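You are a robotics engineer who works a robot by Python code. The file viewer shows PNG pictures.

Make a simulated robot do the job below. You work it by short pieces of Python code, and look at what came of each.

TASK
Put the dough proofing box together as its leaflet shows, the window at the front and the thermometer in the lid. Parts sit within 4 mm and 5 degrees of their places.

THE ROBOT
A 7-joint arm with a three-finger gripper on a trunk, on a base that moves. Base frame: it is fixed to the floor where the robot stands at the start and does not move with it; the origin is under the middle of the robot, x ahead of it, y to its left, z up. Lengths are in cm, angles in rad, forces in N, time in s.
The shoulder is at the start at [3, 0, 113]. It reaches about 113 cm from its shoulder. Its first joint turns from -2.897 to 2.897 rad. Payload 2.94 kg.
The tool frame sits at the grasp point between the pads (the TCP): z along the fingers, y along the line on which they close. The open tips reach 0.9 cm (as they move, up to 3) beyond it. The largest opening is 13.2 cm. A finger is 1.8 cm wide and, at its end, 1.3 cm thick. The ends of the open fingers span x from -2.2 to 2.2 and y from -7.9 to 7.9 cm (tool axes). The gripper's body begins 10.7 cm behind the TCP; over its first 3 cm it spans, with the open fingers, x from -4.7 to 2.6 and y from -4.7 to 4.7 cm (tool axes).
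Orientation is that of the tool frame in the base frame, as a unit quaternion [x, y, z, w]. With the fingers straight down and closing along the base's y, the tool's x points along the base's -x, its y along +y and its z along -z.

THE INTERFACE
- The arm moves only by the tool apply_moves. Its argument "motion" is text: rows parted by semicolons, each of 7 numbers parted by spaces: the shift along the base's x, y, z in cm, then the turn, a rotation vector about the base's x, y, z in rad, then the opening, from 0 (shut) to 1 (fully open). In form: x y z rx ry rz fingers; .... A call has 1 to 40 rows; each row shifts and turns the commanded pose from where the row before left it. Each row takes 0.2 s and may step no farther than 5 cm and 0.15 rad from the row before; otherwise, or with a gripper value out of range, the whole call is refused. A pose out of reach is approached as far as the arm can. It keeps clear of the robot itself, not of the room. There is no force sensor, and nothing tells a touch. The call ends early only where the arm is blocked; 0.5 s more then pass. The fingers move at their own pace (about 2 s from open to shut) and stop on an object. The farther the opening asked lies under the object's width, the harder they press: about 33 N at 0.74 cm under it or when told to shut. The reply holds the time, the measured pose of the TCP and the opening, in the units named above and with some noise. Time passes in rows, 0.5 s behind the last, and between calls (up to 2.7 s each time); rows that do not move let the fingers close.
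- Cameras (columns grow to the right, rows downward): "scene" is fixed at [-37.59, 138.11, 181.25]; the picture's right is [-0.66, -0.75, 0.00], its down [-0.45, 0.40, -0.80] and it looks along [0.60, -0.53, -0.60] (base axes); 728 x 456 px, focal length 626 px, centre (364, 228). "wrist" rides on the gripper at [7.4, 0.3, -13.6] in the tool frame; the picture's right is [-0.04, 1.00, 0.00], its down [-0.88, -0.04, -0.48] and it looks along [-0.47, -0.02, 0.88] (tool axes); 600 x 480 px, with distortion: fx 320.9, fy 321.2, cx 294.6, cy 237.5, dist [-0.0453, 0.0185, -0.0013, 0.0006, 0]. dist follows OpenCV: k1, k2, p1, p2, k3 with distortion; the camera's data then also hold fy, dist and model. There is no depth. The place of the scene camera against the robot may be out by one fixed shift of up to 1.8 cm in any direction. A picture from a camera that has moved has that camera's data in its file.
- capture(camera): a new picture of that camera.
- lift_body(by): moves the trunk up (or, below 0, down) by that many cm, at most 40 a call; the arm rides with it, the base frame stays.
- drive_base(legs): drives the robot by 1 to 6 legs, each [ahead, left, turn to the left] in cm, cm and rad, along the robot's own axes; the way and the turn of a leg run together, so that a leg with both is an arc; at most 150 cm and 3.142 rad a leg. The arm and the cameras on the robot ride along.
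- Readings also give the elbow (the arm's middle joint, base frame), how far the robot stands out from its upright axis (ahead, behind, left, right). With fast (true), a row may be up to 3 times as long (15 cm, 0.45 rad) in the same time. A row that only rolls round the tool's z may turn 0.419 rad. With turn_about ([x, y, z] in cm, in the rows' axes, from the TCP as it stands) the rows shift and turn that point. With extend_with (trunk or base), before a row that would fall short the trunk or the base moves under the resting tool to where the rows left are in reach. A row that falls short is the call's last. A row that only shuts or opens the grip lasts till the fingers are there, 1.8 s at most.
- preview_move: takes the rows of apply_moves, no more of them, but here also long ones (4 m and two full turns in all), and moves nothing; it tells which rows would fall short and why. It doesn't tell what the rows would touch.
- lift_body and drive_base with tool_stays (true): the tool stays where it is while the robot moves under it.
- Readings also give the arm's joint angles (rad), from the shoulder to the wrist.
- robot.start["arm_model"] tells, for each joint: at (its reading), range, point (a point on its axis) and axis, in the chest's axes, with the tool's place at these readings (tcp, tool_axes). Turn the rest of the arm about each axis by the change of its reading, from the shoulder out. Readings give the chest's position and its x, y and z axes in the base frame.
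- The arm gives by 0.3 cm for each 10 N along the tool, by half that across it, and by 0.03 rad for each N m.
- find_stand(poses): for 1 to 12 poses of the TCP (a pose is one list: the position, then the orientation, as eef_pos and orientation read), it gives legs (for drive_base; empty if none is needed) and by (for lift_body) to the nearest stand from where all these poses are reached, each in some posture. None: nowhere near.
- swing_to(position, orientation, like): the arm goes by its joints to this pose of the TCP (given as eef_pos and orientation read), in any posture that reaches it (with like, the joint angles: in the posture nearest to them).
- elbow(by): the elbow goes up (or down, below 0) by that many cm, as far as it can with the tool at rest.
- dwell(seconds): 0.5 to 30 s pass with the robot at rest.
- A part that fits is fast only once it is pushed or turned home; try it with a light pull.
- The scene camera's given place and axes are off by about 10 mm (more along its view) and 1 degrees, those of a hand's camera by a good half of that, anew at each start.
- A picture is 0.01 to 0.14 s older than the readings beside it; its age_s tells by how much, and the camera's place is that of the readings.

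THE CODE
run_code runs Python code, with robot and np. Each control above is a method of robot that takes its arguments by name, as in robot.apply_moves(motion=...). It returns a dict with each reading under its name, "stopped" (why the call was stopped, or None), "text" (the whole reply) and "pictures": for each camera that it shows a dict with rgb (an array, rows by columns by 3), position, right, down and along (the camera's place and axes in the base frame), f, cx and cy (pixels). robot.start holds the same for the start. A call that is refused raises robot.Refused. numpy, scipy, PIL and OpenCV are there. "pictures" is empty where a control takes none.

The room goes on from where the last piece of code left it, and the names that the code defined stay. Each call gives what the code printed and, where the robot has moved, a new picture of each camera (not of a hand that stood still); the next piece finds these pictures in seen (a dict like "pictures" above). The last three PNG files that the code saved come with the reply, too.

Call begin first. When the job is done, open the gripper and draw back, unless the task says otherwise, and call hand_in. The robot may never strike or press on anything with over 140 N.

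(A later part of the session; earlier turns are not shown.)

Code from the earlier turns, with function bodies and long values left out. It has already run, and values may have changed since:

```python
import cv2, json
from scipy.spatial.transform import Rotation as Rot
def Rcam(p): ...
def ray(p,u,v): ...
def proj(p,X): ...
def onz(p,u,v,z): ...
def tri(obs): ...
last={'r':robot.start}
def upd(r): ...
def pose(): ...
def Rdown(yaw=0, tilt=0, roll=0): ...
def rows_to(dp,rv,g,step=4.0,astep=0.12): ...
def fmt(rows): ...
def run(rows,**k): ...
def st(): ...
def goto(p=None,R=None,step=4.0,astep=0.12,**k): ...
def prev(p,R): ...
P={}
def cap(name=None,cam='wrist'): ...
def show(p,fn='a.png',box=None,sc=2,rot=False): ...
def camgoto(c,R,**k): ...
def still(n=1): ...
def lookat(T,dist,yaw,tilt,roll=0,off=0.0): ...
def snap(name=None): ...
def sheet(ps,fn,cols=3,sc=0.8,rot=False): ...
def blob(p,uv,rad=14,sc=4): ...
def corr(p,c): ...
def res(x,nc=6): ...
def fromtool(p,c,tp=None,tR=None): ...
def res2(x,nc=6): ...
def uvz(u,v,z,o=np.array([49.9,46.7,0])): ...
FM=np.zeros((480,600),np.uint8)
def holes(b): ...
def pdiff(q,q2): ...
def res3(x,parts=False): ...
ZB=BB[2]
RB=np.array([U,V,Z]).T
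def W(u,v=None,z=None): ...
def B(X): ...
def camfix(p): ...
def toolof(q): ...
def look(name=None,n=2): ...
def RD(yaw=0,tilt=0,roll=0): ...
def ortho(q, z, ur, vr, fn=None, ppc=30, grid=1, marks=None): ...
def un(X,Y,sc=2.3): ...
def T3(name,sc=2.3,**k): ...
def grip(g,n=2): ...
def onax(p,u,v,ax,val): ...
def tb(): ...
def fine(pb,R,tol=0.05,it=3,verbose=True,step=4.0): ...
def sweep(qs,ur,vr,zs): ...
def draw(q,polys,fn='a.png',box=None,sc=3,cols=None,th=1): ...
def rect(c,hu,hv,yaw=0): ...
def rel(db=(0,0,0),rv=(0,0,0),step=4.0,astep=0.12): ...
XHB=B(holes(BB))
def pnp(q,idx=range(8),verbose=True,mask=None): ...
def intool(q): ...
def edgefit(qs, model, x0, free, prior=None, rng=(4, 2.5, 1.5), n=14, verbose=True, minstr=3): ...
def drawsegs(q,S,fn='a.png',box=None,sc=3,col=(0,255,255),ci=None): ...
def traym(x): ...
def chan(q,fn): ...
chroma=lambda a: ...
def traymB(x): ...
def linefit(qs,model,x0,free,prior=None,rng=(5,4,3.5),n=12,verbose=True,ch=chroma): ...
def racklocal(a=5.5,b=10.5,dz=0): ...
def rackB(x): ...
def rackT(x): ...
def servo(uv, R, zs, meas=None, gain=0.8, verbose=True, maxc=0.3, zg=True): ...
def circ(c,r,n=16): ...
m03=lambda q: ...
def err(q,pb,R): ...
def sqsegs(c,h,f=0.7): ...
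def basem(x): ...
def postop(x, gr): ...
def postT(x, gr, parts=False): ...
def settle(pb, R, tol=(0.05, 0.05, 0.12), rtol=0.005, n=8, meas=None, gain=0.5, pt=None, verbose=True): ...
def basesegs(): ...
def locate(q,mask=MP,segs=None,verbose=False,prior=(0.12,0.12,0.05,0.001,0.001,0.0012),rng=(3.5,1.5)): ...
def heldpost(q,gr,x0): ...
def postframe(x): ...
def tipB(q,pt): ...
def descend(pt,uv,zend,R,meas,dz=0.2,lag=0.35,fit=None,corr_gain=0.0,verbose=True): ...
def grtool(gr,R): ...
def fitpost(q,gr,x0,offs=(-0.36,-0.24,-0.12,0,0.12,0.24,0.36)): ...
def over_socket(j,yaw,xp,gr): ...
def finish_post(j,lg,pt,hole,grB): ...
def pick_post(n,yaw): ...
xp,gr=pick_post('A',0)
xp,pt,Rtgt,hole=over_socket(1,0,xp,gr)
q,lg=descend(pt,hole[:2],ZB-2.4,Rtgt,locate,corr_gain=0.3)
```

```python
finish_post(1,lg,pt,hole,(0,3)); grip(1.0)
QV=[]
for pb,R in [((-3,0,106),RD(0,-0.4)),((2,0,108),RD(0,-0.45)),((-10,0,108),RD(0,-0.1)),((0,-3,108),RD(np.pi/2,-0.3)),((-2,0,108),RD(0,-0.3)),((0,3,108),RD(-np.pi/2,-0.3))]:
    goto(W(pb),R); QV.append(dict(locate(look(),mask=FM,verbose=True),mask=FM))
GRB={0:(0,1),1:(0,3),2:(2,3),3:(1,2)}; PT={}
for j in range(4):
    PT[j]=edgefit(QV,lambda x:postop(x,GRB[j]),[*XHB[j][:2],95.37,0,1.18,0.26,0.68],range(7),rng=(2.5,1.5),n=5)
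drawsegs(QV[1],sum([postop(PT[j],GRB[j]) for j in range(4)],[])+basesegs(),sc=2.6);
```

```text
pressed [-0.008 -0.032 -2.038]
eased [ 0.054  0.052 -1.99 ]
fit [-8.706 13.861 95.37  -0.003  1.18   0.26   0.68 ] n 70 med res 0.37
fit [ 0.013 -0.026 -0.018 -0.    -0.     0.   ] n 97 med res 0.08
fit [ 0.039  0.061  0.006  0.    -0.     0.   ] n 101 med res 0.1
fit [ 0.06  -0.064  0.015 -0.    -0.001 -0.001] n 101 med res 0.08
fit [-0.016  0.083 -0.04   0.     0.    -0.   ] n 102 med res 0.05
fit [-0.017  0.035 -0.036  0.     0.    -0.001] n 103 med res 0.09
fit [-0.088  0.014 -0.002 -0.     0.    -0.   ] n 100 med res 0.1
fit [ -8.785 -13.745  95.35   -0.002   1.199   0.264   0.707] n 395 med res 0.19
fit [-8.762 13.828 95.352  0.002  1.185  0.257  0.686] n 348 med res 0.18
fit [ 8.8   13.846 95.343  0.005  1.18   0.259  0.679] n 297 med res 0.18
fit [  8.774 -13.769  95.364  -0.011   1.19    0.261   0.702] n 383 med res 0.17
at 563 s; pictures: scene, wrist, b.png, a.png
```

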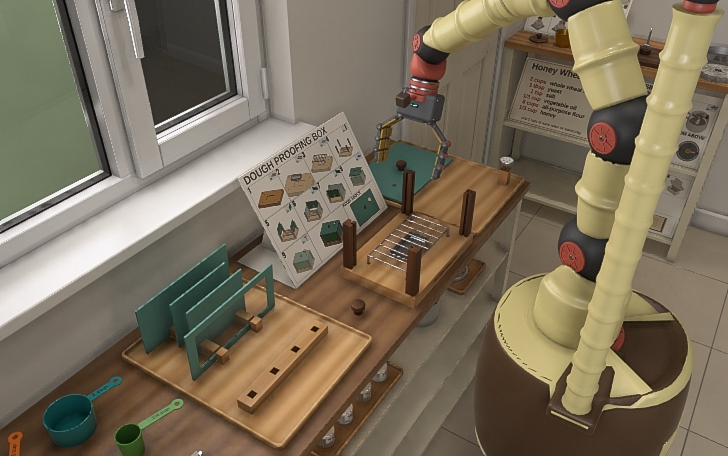

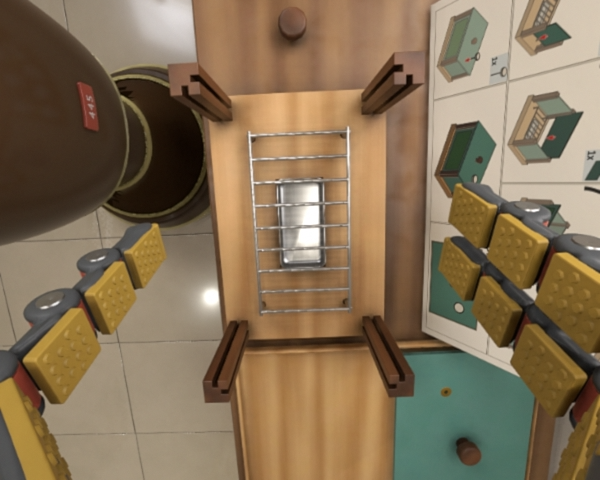

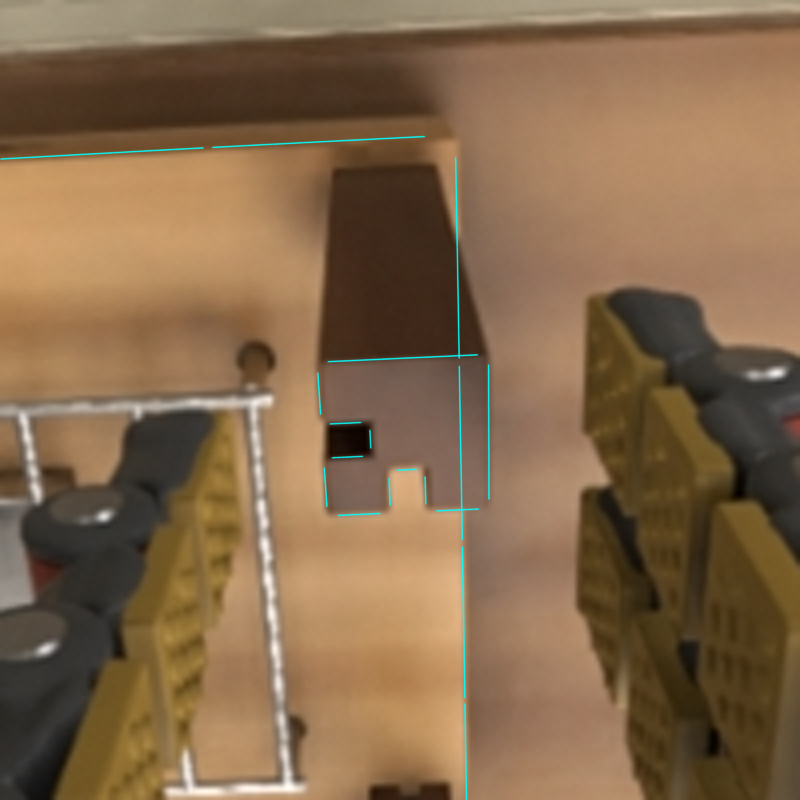

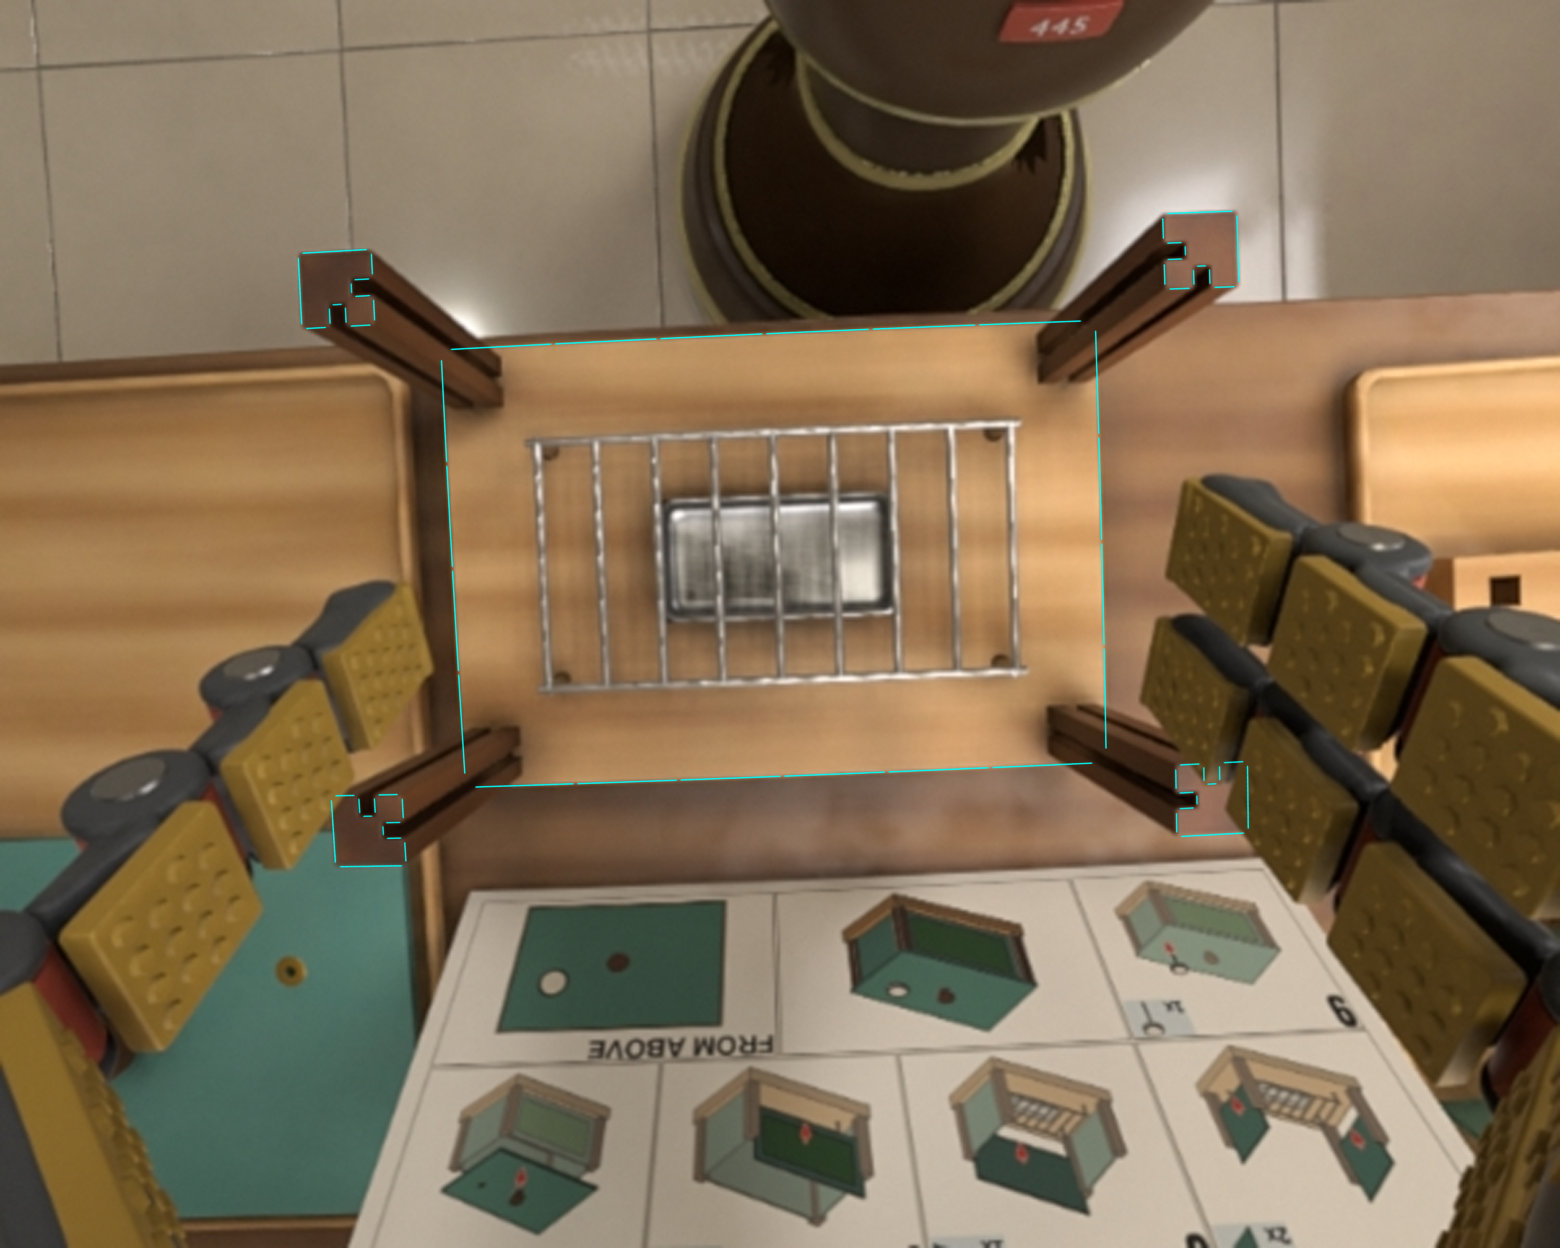

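```python
goto(W(0,20,108),RD(-np.pi/2,0)); goto(W(20,46,108),RD(-np.pi/2,-0.1)); st()
QP=[]
for pb,R in [((22.5,48,104),RD(-np.pi/2,-0.15)),((22.5,56,102),RD(-np.pi/2,0.0)),((16,55,102),RD(-np.pi/2,0.0))]:
    goto(W(pb),R); QP.append(dict(look(),mask=FM)); st()
show(QP[0],'a.png',sc=2.3); show(QP[1],'b.png',sc=2.3)
```

```text
t 567.9 pos [57.22, 96.25, 107.65] q [0.61, 0.791, 0.028, -0.038] open 13.16 J [-0.367, 0.532, 0.267, 1.127, 0.096, 1.176, 1.925]
t 570.2 pos [59.47, 98.61, 104.15] q [0.608, 0.791, 0.047, -0.06] open 13.16 J [-0.358, 0.625, 0.264, 1.056, 0.157, 1.138, 1.887]
t 572.0 pos [56.96, 106.72, 101.98] q [0.611, 0.791, 0.0, 0.001] open 13.16 J [-0.508, 0.817, 0.183, 0.864, -0.002, 1.271, 2.103]
t 574.6 pos [51.44, 104.01, 102.06] q [0.608, 0.794, 0.0, -0.003] open 13.16 J [-0.532, 0.618, 0.281, 1.086, 0.005, 1.15, 2.119]
at 575 s; pictures: scene, wrist, a.png, b.png
```

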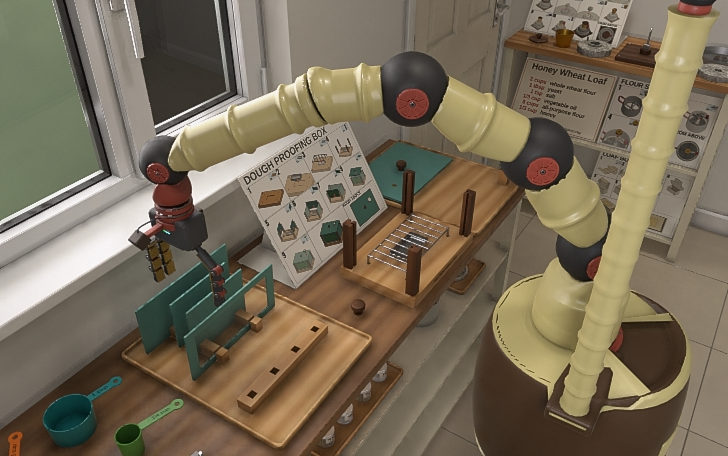

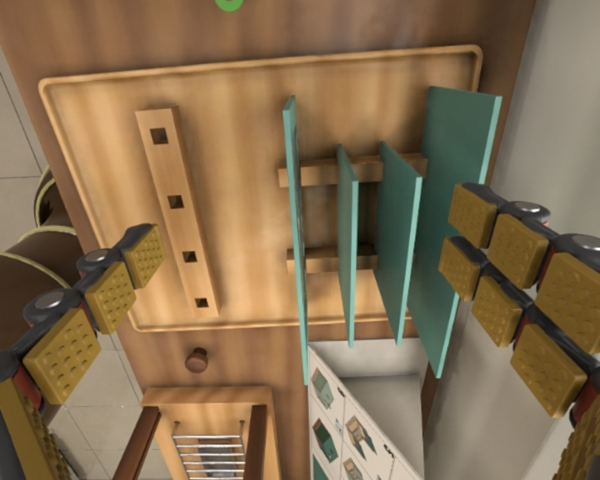

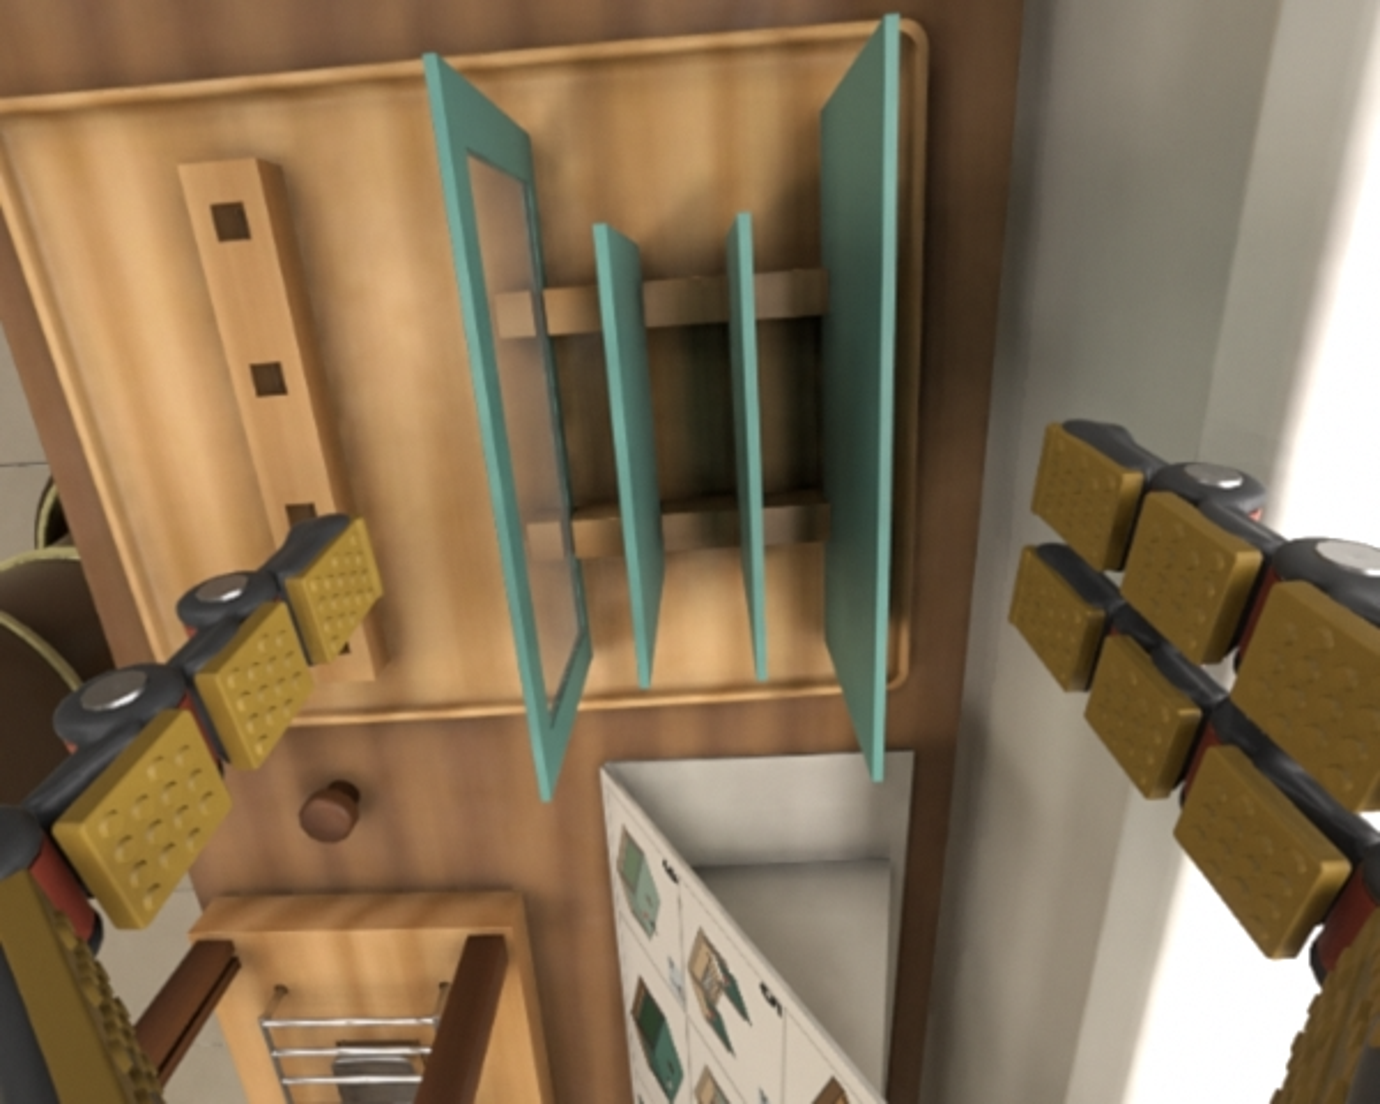

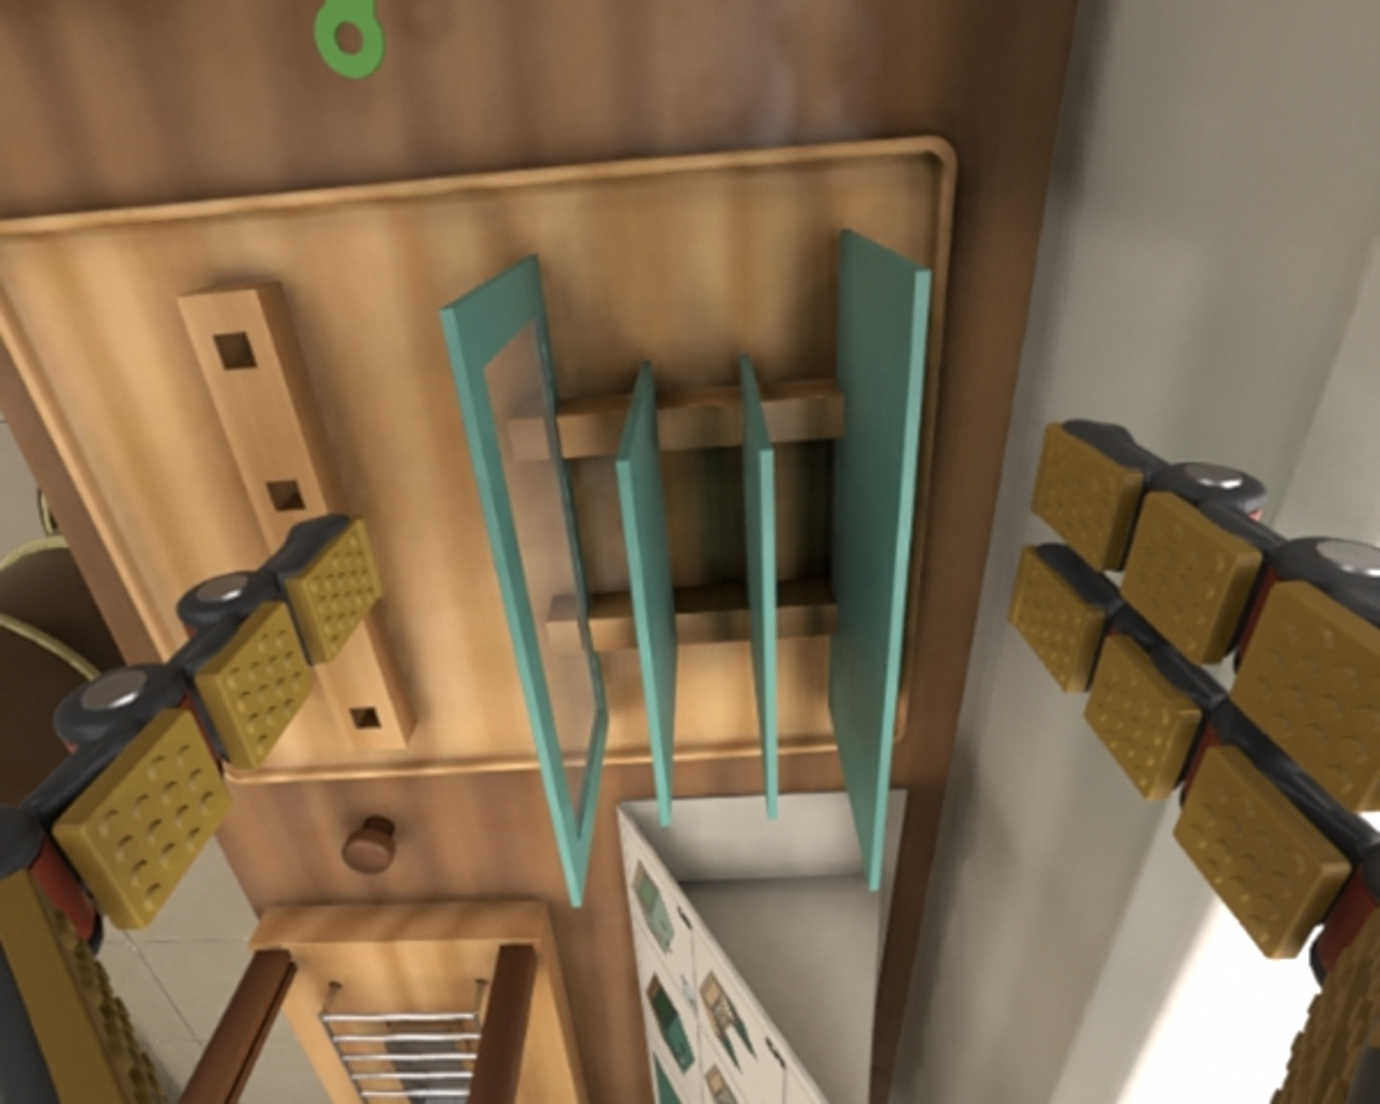

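```python
def panelB(x):
    c=x[:3];R=Rot.from_euler('z',x[3])*Rot.from_euler('y',x[4]);hl,ht,H=x[5:8];S=[]
    f_=lambda a: W(c+R.apply(a))
    for s_ in(-1,1):
        for v0 in np.linspace(-hl+.3,hl-.3,4)[:-1]: S.append((f_([s_*ht,v0,0]),f_([s_*ht,v0+(2*hl-.6)/3,0]),0))
        S.append((f_([-ht*.4,s_*hl,0]),f_([ht*.4,s_*hl,0]),0))
        S.append((f_([-ht,s_*hl,-0.5]),f_([-ht,s_*hl,-H+0.5]),0,[0,1,2,5]))
    return S
qs=[dict(P[n],mask=FM) for n in('p1','p2','p3')]+QP
PN={}
for n,(u,v,hl) in dict(win=(15.7,46.25,13.15),s1=(20.25,46.53,8.17),s2=(24.76,46.66,8.17),back=(29.27,46.77,13.15)).items():
    PN[n]=edgefit(qs,panelB,[u,v,92.67,0.031,0,hl,0.2,13],range(7),rng=(2,1.5,1.2),n=5)
drawsegs(P['p3'],sum([panelB(PN[n]) for n in PN],[]),box=(130,230,480,460),sc=4.5);
def T3b(name,sc=2.3,**k):
    X,e=tri([(QP[int(n[1])],(xy[0]+.5)/sc-.5,(xy[1]+.5)/sc-.5) for n,xy in k.items()]); print(name,B(X),e)
for n,xy in dict(win=(532,257),s1=(647,363),s2=(745,355),back=(846,231)).items(): print(n,B(onz(QP[1],xy[0]/2.3-.3,xy[1]/2.3-.3,79.7)))
```

```text
fit [15.818 46.343 92.652  0.029 -0.032 13.194  0.207 13.   ] n 254 med res 0.2
fit [20.306 46.537 92.71   0.029 -0.032  8.175  0.209 13.   ] n 230 med res 0.2
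fit [24.788 46.681 92.72   0.029 -0.035  8.181  0.208 13.   ] n 212 med res 0.18
fit [29.285 46.782 92.701  0.029 -0.031 13.15   0.206 13.   ] n 186 med res 0.13
win [15.687 59.344 79.7  ]
s1 [20.448 54.404 79.7  ]
s2 [25.046 54.561 79.7  ]
back [29.472 59.771 79.7  ]
at 575 s; pictures: a.png
```

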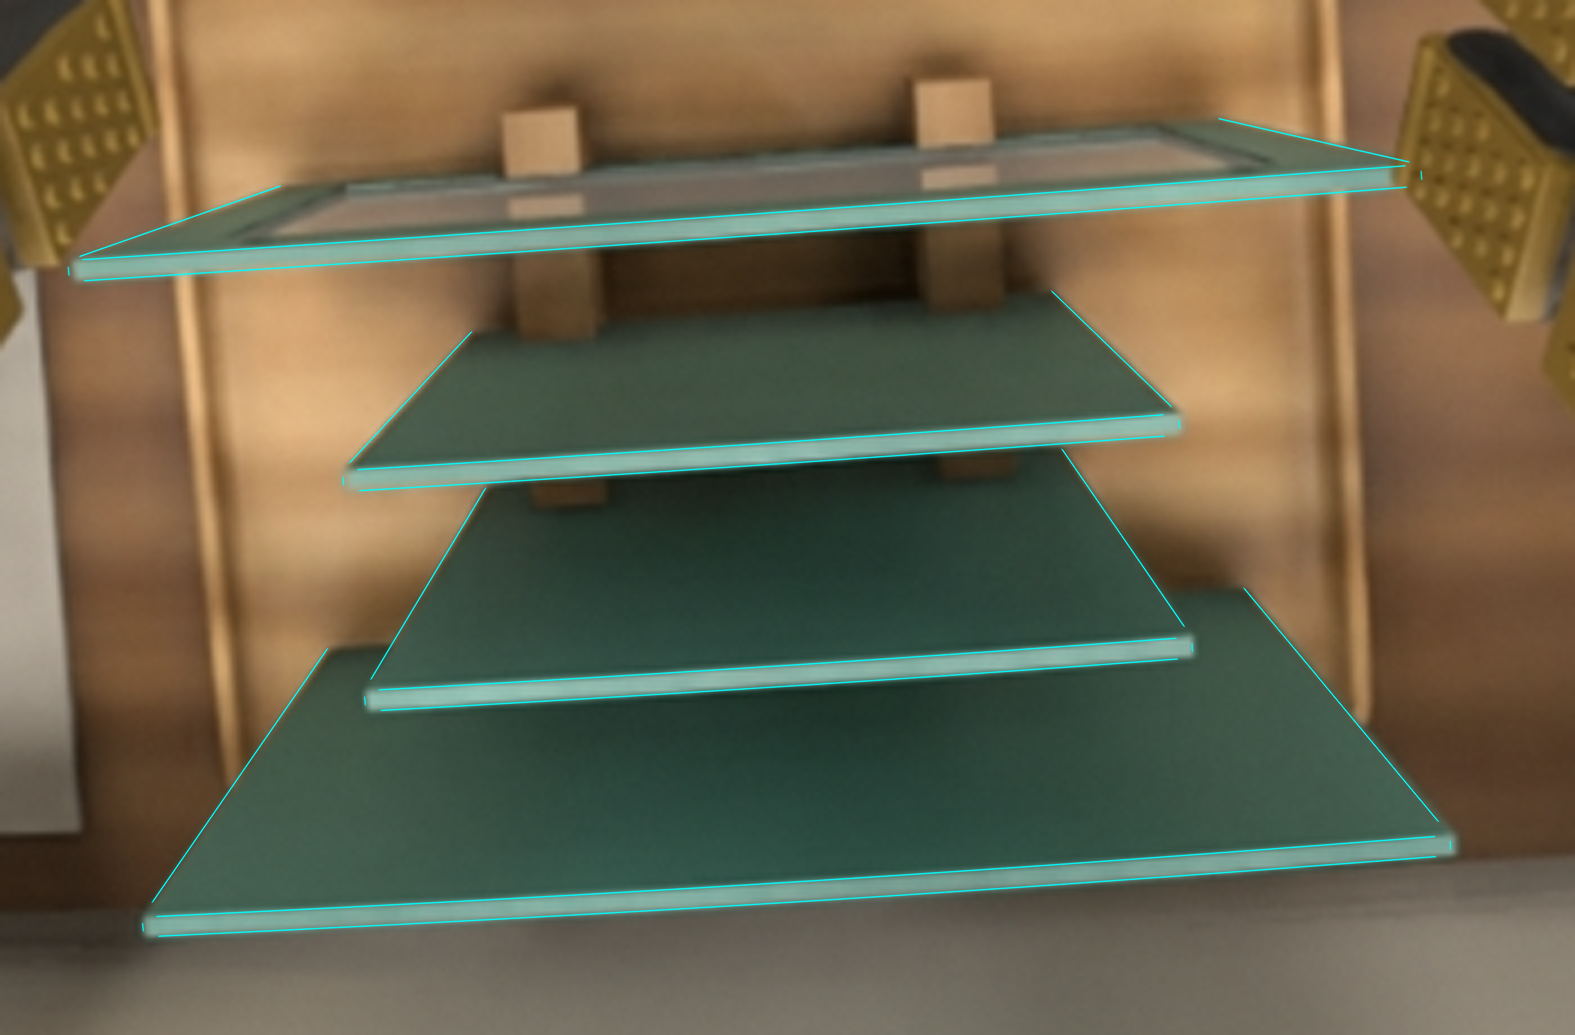

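```python
# scene camera correction from known points
S=cap('sc2','scene')
def panel_grasp_pose(n,off,depth=4.0,yaw=-np.pi/2):
    x=PN[n]; Rl=Rot.from_euler('z',x[3])*Rot.from_euler('y',x[4]); RBr=Rot.from_matrix(RB)
    R=RBr*Rl*RBr.inv()*RD(yaw); return x[:3]+Rl.apply([0,off,-depth]),R,Rl.apply([0,0,1.])
def sill(z): return [B(onz(S,*uv,z))[:2] for uv in((0,325),(120,255),(235,187))],[B(onz(QP[0],*uv,z))[:2] for uv in((487,120),(487,420))]
for z in(96,98,100,102,104): print(z,*sill(z))
grip(2.2/13.2)
pg,Rg,up=panel_grasp_pose('s1',3.2); print(pg,up)
goto(W(pg+up*14),Rg); q=settle(pg+up*8.5,Rg,tol=(0.1,0.15,0.3),rtol=0.006); P['s1a']=q
drawsegs(q,panelB(PN['s1']),sc=2.4); st()
```

```text
96 [array([42.767, 78.723]), array([40.97 , 52.313]), array([38.984, 18.513])] [array([34.682, 52.517]), array([38.938, 26.71 ])]
98 [array([40.328, 79.475]), array([38.574, 53.685]), array([36.635, 20.677])] [array([33.538, 52.536]), array([37.395, 29.143])]
100 [array([37.89 , 80.226]), array([36.178, 55.056]), array([34.285, 22.841])] [array([32.393, 52.555]), array([35.853, 31.576])]
102 [array([35.452, 80.978]), array([33.782, 56.428]), array([31.936, 25.006])] [array([31.248, 52.574]), array([34.31 , 34.009])]
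104 [array([33.014, 81.73 ]), array([31.386, 57.799]), array([29.586, 27.17 ])] [array([30.103, 52.593]), array([32.767, 36.442])]
[20.341 49.739 88.712] [-0.032 -0.001  0.999]
settle it 8 err [-0.07   0.061 -0.069] rot [ 0.003  0.002 -0.001]
t 586.9 pos [56.44, 99.89, 97.24] q [0.599, 0.801, 0.013, 0.008] open 2.22 J [-0.45, 0.642, 0.323, 1.101, -0.012, 1.038, 2.019]
at 587 s; pictures: scene, wrist, a.png
```

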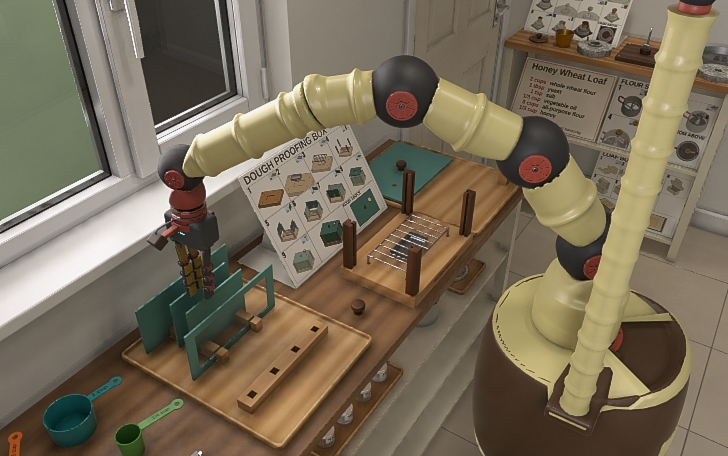

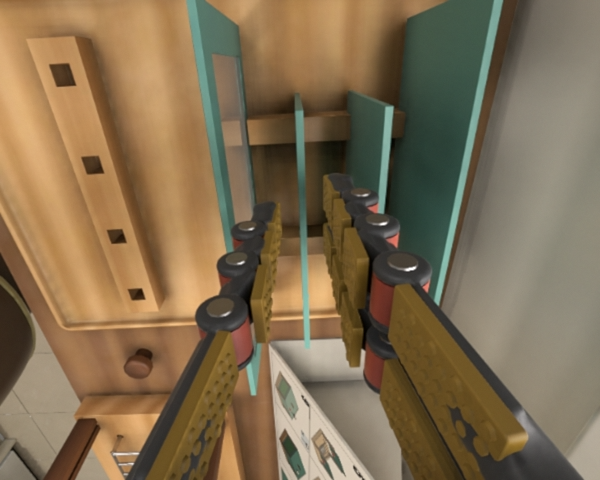

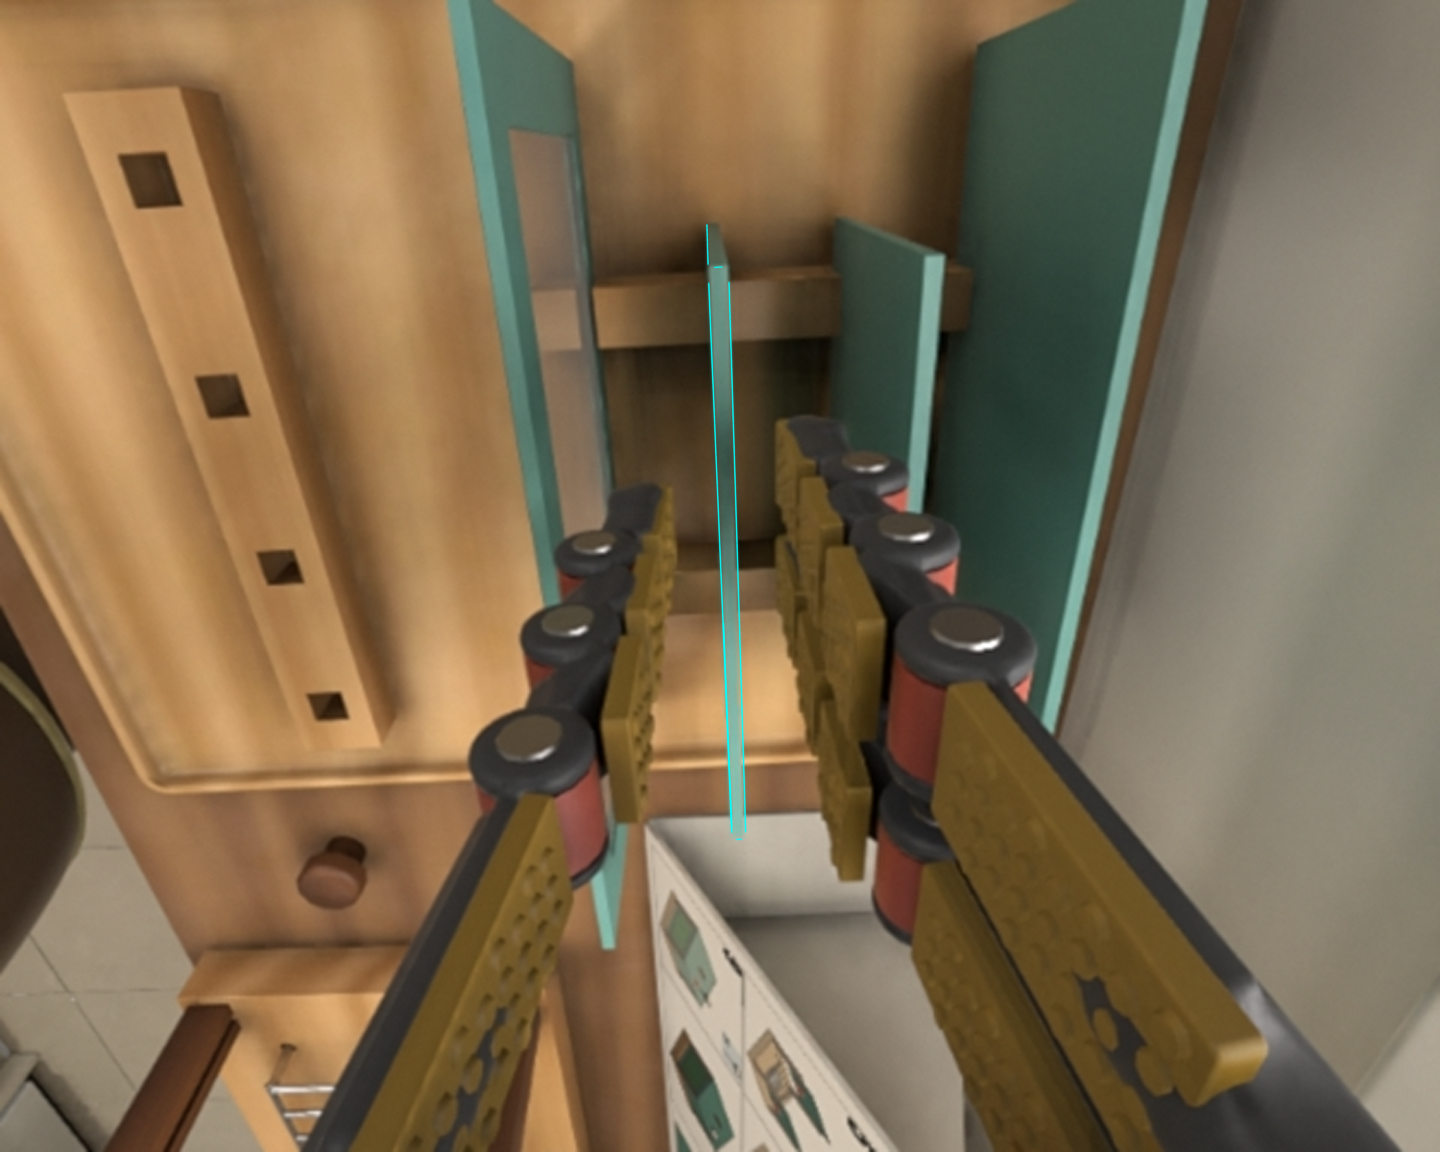

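```python
green=lambda a:300*(a[...,1]-a[...,0])/(a.sum(2)/3+15)
def panelT(x,hl,ends=True):
    # tool frame: x[:3] top centre, x[3:6] rotation, x[6] half thickness, x[7] height
    c=x[:3];R=Rot.from_rotvec(x[3:6]);ht,H=x[6:8];S=[]
    f_=lambda a: c+R.apply(a)
    xs=np.linspace(-hl+.3,hl-.3,9)
    for s_ in(-1,1):
        for k in range(8): S.append((f_([xs[k],s_*ht,0]),f_([xs[k+1],s_*ht,0]),0))
    S.append((f_([-hl,-ht*.4,0]),f_([-hl,ht*.4,0]),0))
    if ends:
        S.append((f_([hl,-ht*.5,0]),f_([hl,ht*.5,0]),0)); S.append((f_([hl,-ht*.3,H]),f_([hl,ht*.3,H]),0))
        for s_ in(-1,1):
            for z0,z1 in((0.3,3),(3,7),(7,H-1)): S.append((f_([hl,s_*ht,z0]),f_([hl,s_*ht,z1]),0))
    return S
grip(1.8/13.2)
goto(W(pg),Rg,step=1.2); q=settle(pg,Rg,tol=(0.08,0.15,0.15),rtol=0.006); P['s1b']=q
tp,tR=toolof(q); c0=tR.inv().apply(W(PN['s1'][:3])-tp); print(c0)
xq=edgefit([intool(q)],lambda x:panelT(x,8.175),[*c0,0,0,0,0.205,12.9],range(7),prior=[0.3,0.3,0.2,0.02,0.01,0.02,0.02],rng=(5,3,1.5),n=5)
drawsegs(intool(q),panelT(xq,8.175),box=(200,40,420,480),sc=3.2);
```

```text
settle it 0 err [ 0.035 -0.041  0.016] rot [-0.005 -0.005  0.   ]
[-3.178 -0.017 -3.97 ]
fit [-3.14   0.031 -3.917  0.005  0.004  0.001  0.203 12.9  ] n 125 med res 0.17
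at 590 s; pictures: scene, wrist, a.png
```

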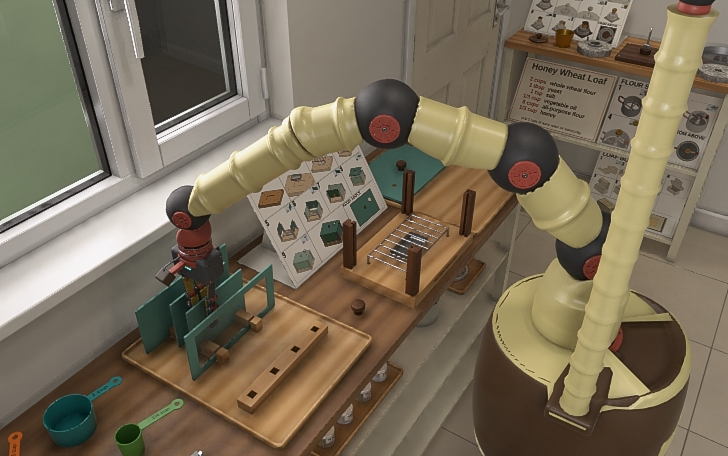

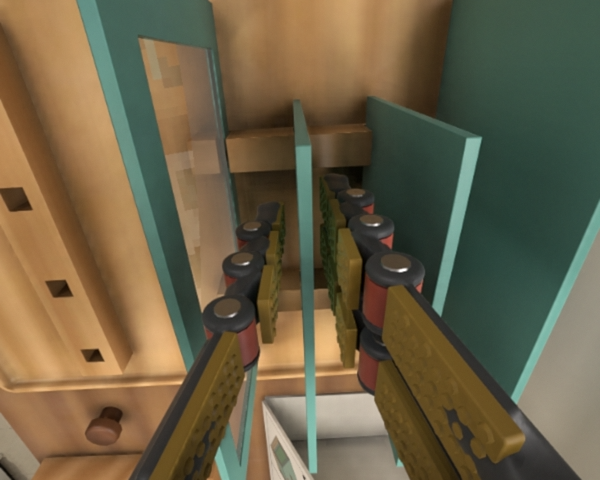

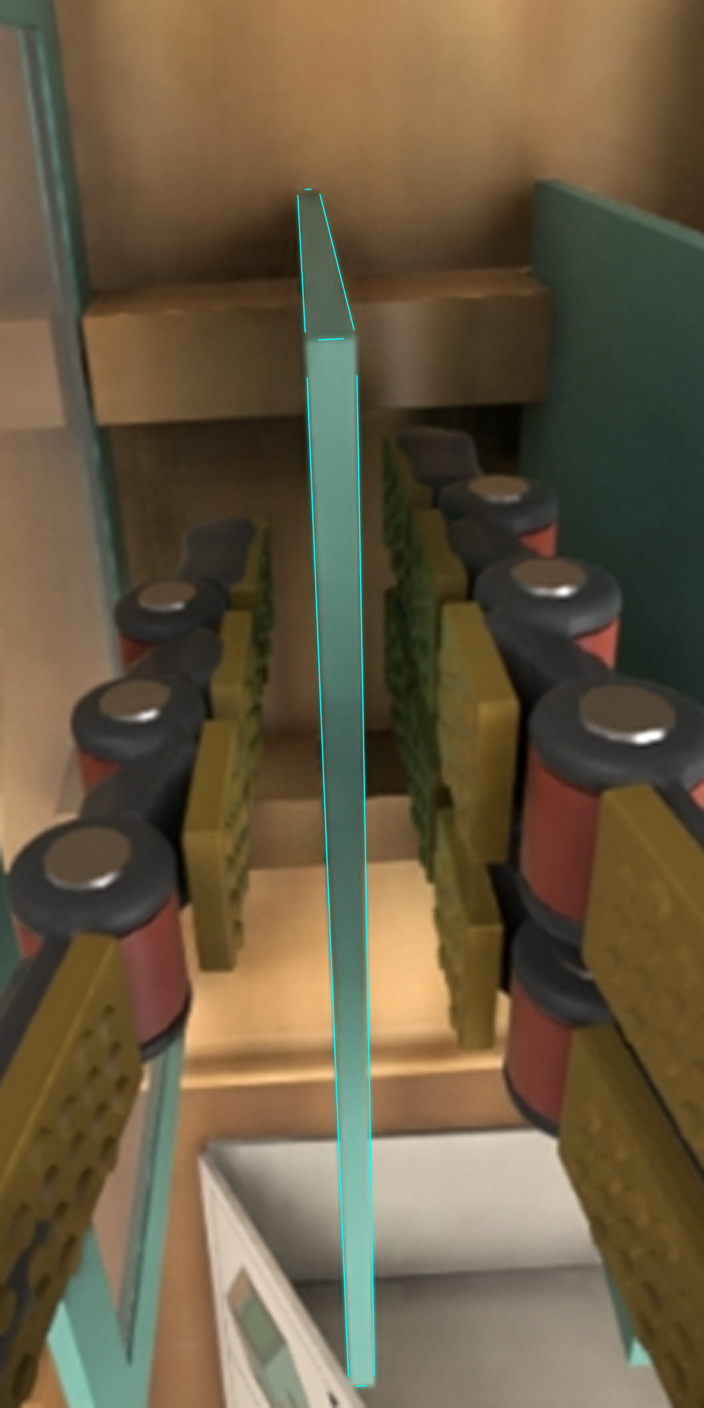

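```python
def fitpanel(q,x0,hl,ends=True,rng=(3,2,1.5),free=range(6),verbose=True):
    pr=np.array([0.3,0.3,0.2,0.02,0.02,0.02,0.02,0.1])[list(free)]
    return edgefit([intool(q)],lambda x:panelT(x,hl,ends),x0,free,prior=pr,rng=rng,n=5,verbose=verbose,minstr=4)
print(grip(0.8/13.2,2),grip(0,3)); q=look(); xq=fitpanel(q,xq,8.175,rng=(5,3,1.5))
rel(up*2,step=0.4); q=look(); xq=fitpanel(q,xq,8.175,rng=(5,3,1.5))
rel(up*3,step=0.8); q=look(); xq=fitpanel(q,xq,8.175); print(last['r']['opening'])
drawsegs(intool(q),panelT(xq,8.175),box=(200,40,420,480),sc=3.2);
```

```text
0.75 0.39
fit [-3.193 -0.028 -3.915 -0.004  0.005  0.001  0.203 12.9  ] n 122 med res 0.11
fit [-3.196 -0.018 -3.907 -0.003  0.004  0.002  0.203 12.9  ] n 120 med res 0.12
fit [-3.198 -0.016 -3.908 -0.002  0.004  0.003  0.203 12.9  ] n 123 med res 0.21
0.39
at 597 s; pictures: scene, wrist, a.png
```

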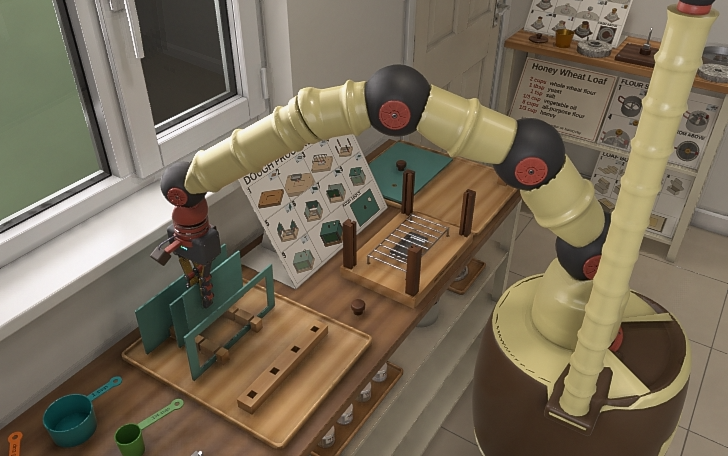

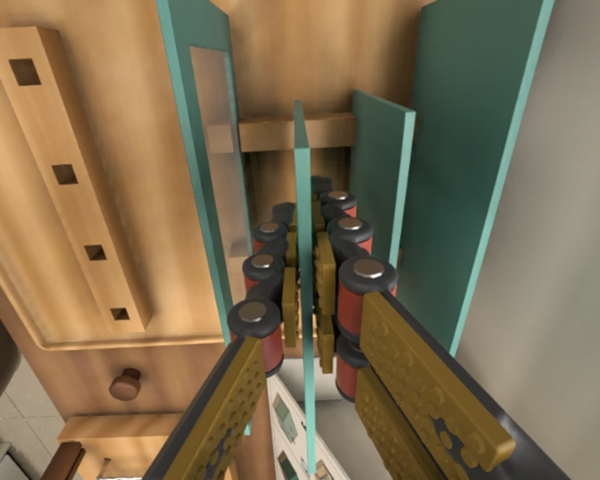

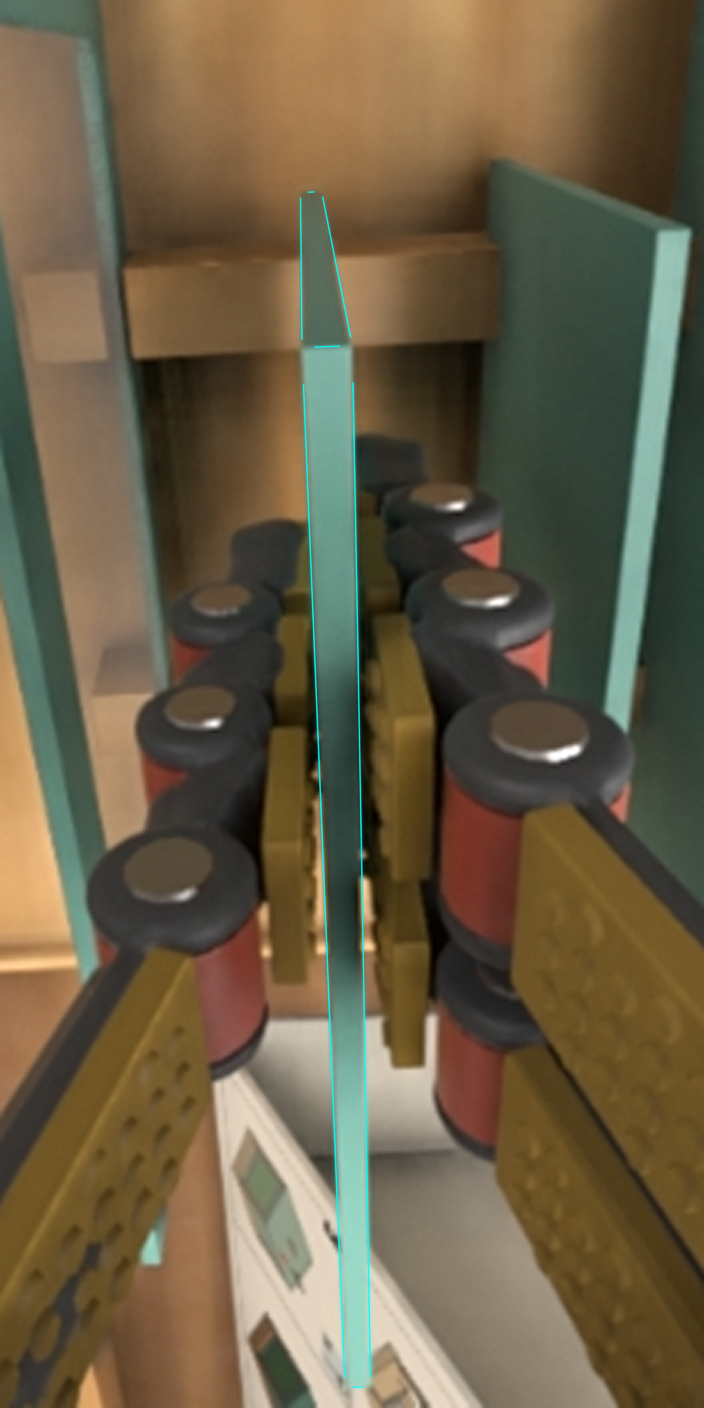

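```python
rel(up*12,step=2); goto(W(3,48,108),RD(-np.pi/2),step=3); goto(W(-2,35,109),RD(0),step=3,astep=0.1); goto(W(-3.2,-13.76,109),RD(0),step=3)
q=look(); xq=fitpanel(q,xq,8.175)
MQ=np.zeros((480,600),np.uint8)
cv2.fillPoly(MQ,[np.array([(160,480),(232,340),(225,312),(243,290),(241,258),(253,226),(271,202),(293,200),(292,98),(303,98),(311,148),(312,174),(334,176),(336,190),(357,200),(374,232),(399,268),(400,298),(545,480)])],1)
MQ=cv2.dilate(MQ,np.ones((7,7),np.uint8))
def allsegs(): return basesegs()+sum([postop([*PT[j][:4],1.19,0.26,0.695],GRB[j]) for j in range(4)],[])
def locp(q,**k): return locate(q,mask=MQ,segs=allsegs(),**k)
goto(W(-3.2,-13.76,107.3),RD(0)); q=locp(look(),verbose=True); xq=fitpanel(q,xq,8.175)
drawsegs(q,allsegs(),sc=2.4);
```

```text
fit [-3.24  -0.008 -3.902  0.001  0.007  0.003  0.203 12.9  ] n 120 med res 0.14
fit [ 0.03  -0.023  0.028  0.001 -0.    -0.001] n 210 med res 0.12
fit [-3.225 -0.008 -3.965  0.001  0.007  0.003  0.203 12.9  ] n 119 med res 0.17
at 612 s; pictures: scene, wrist, a.png
```

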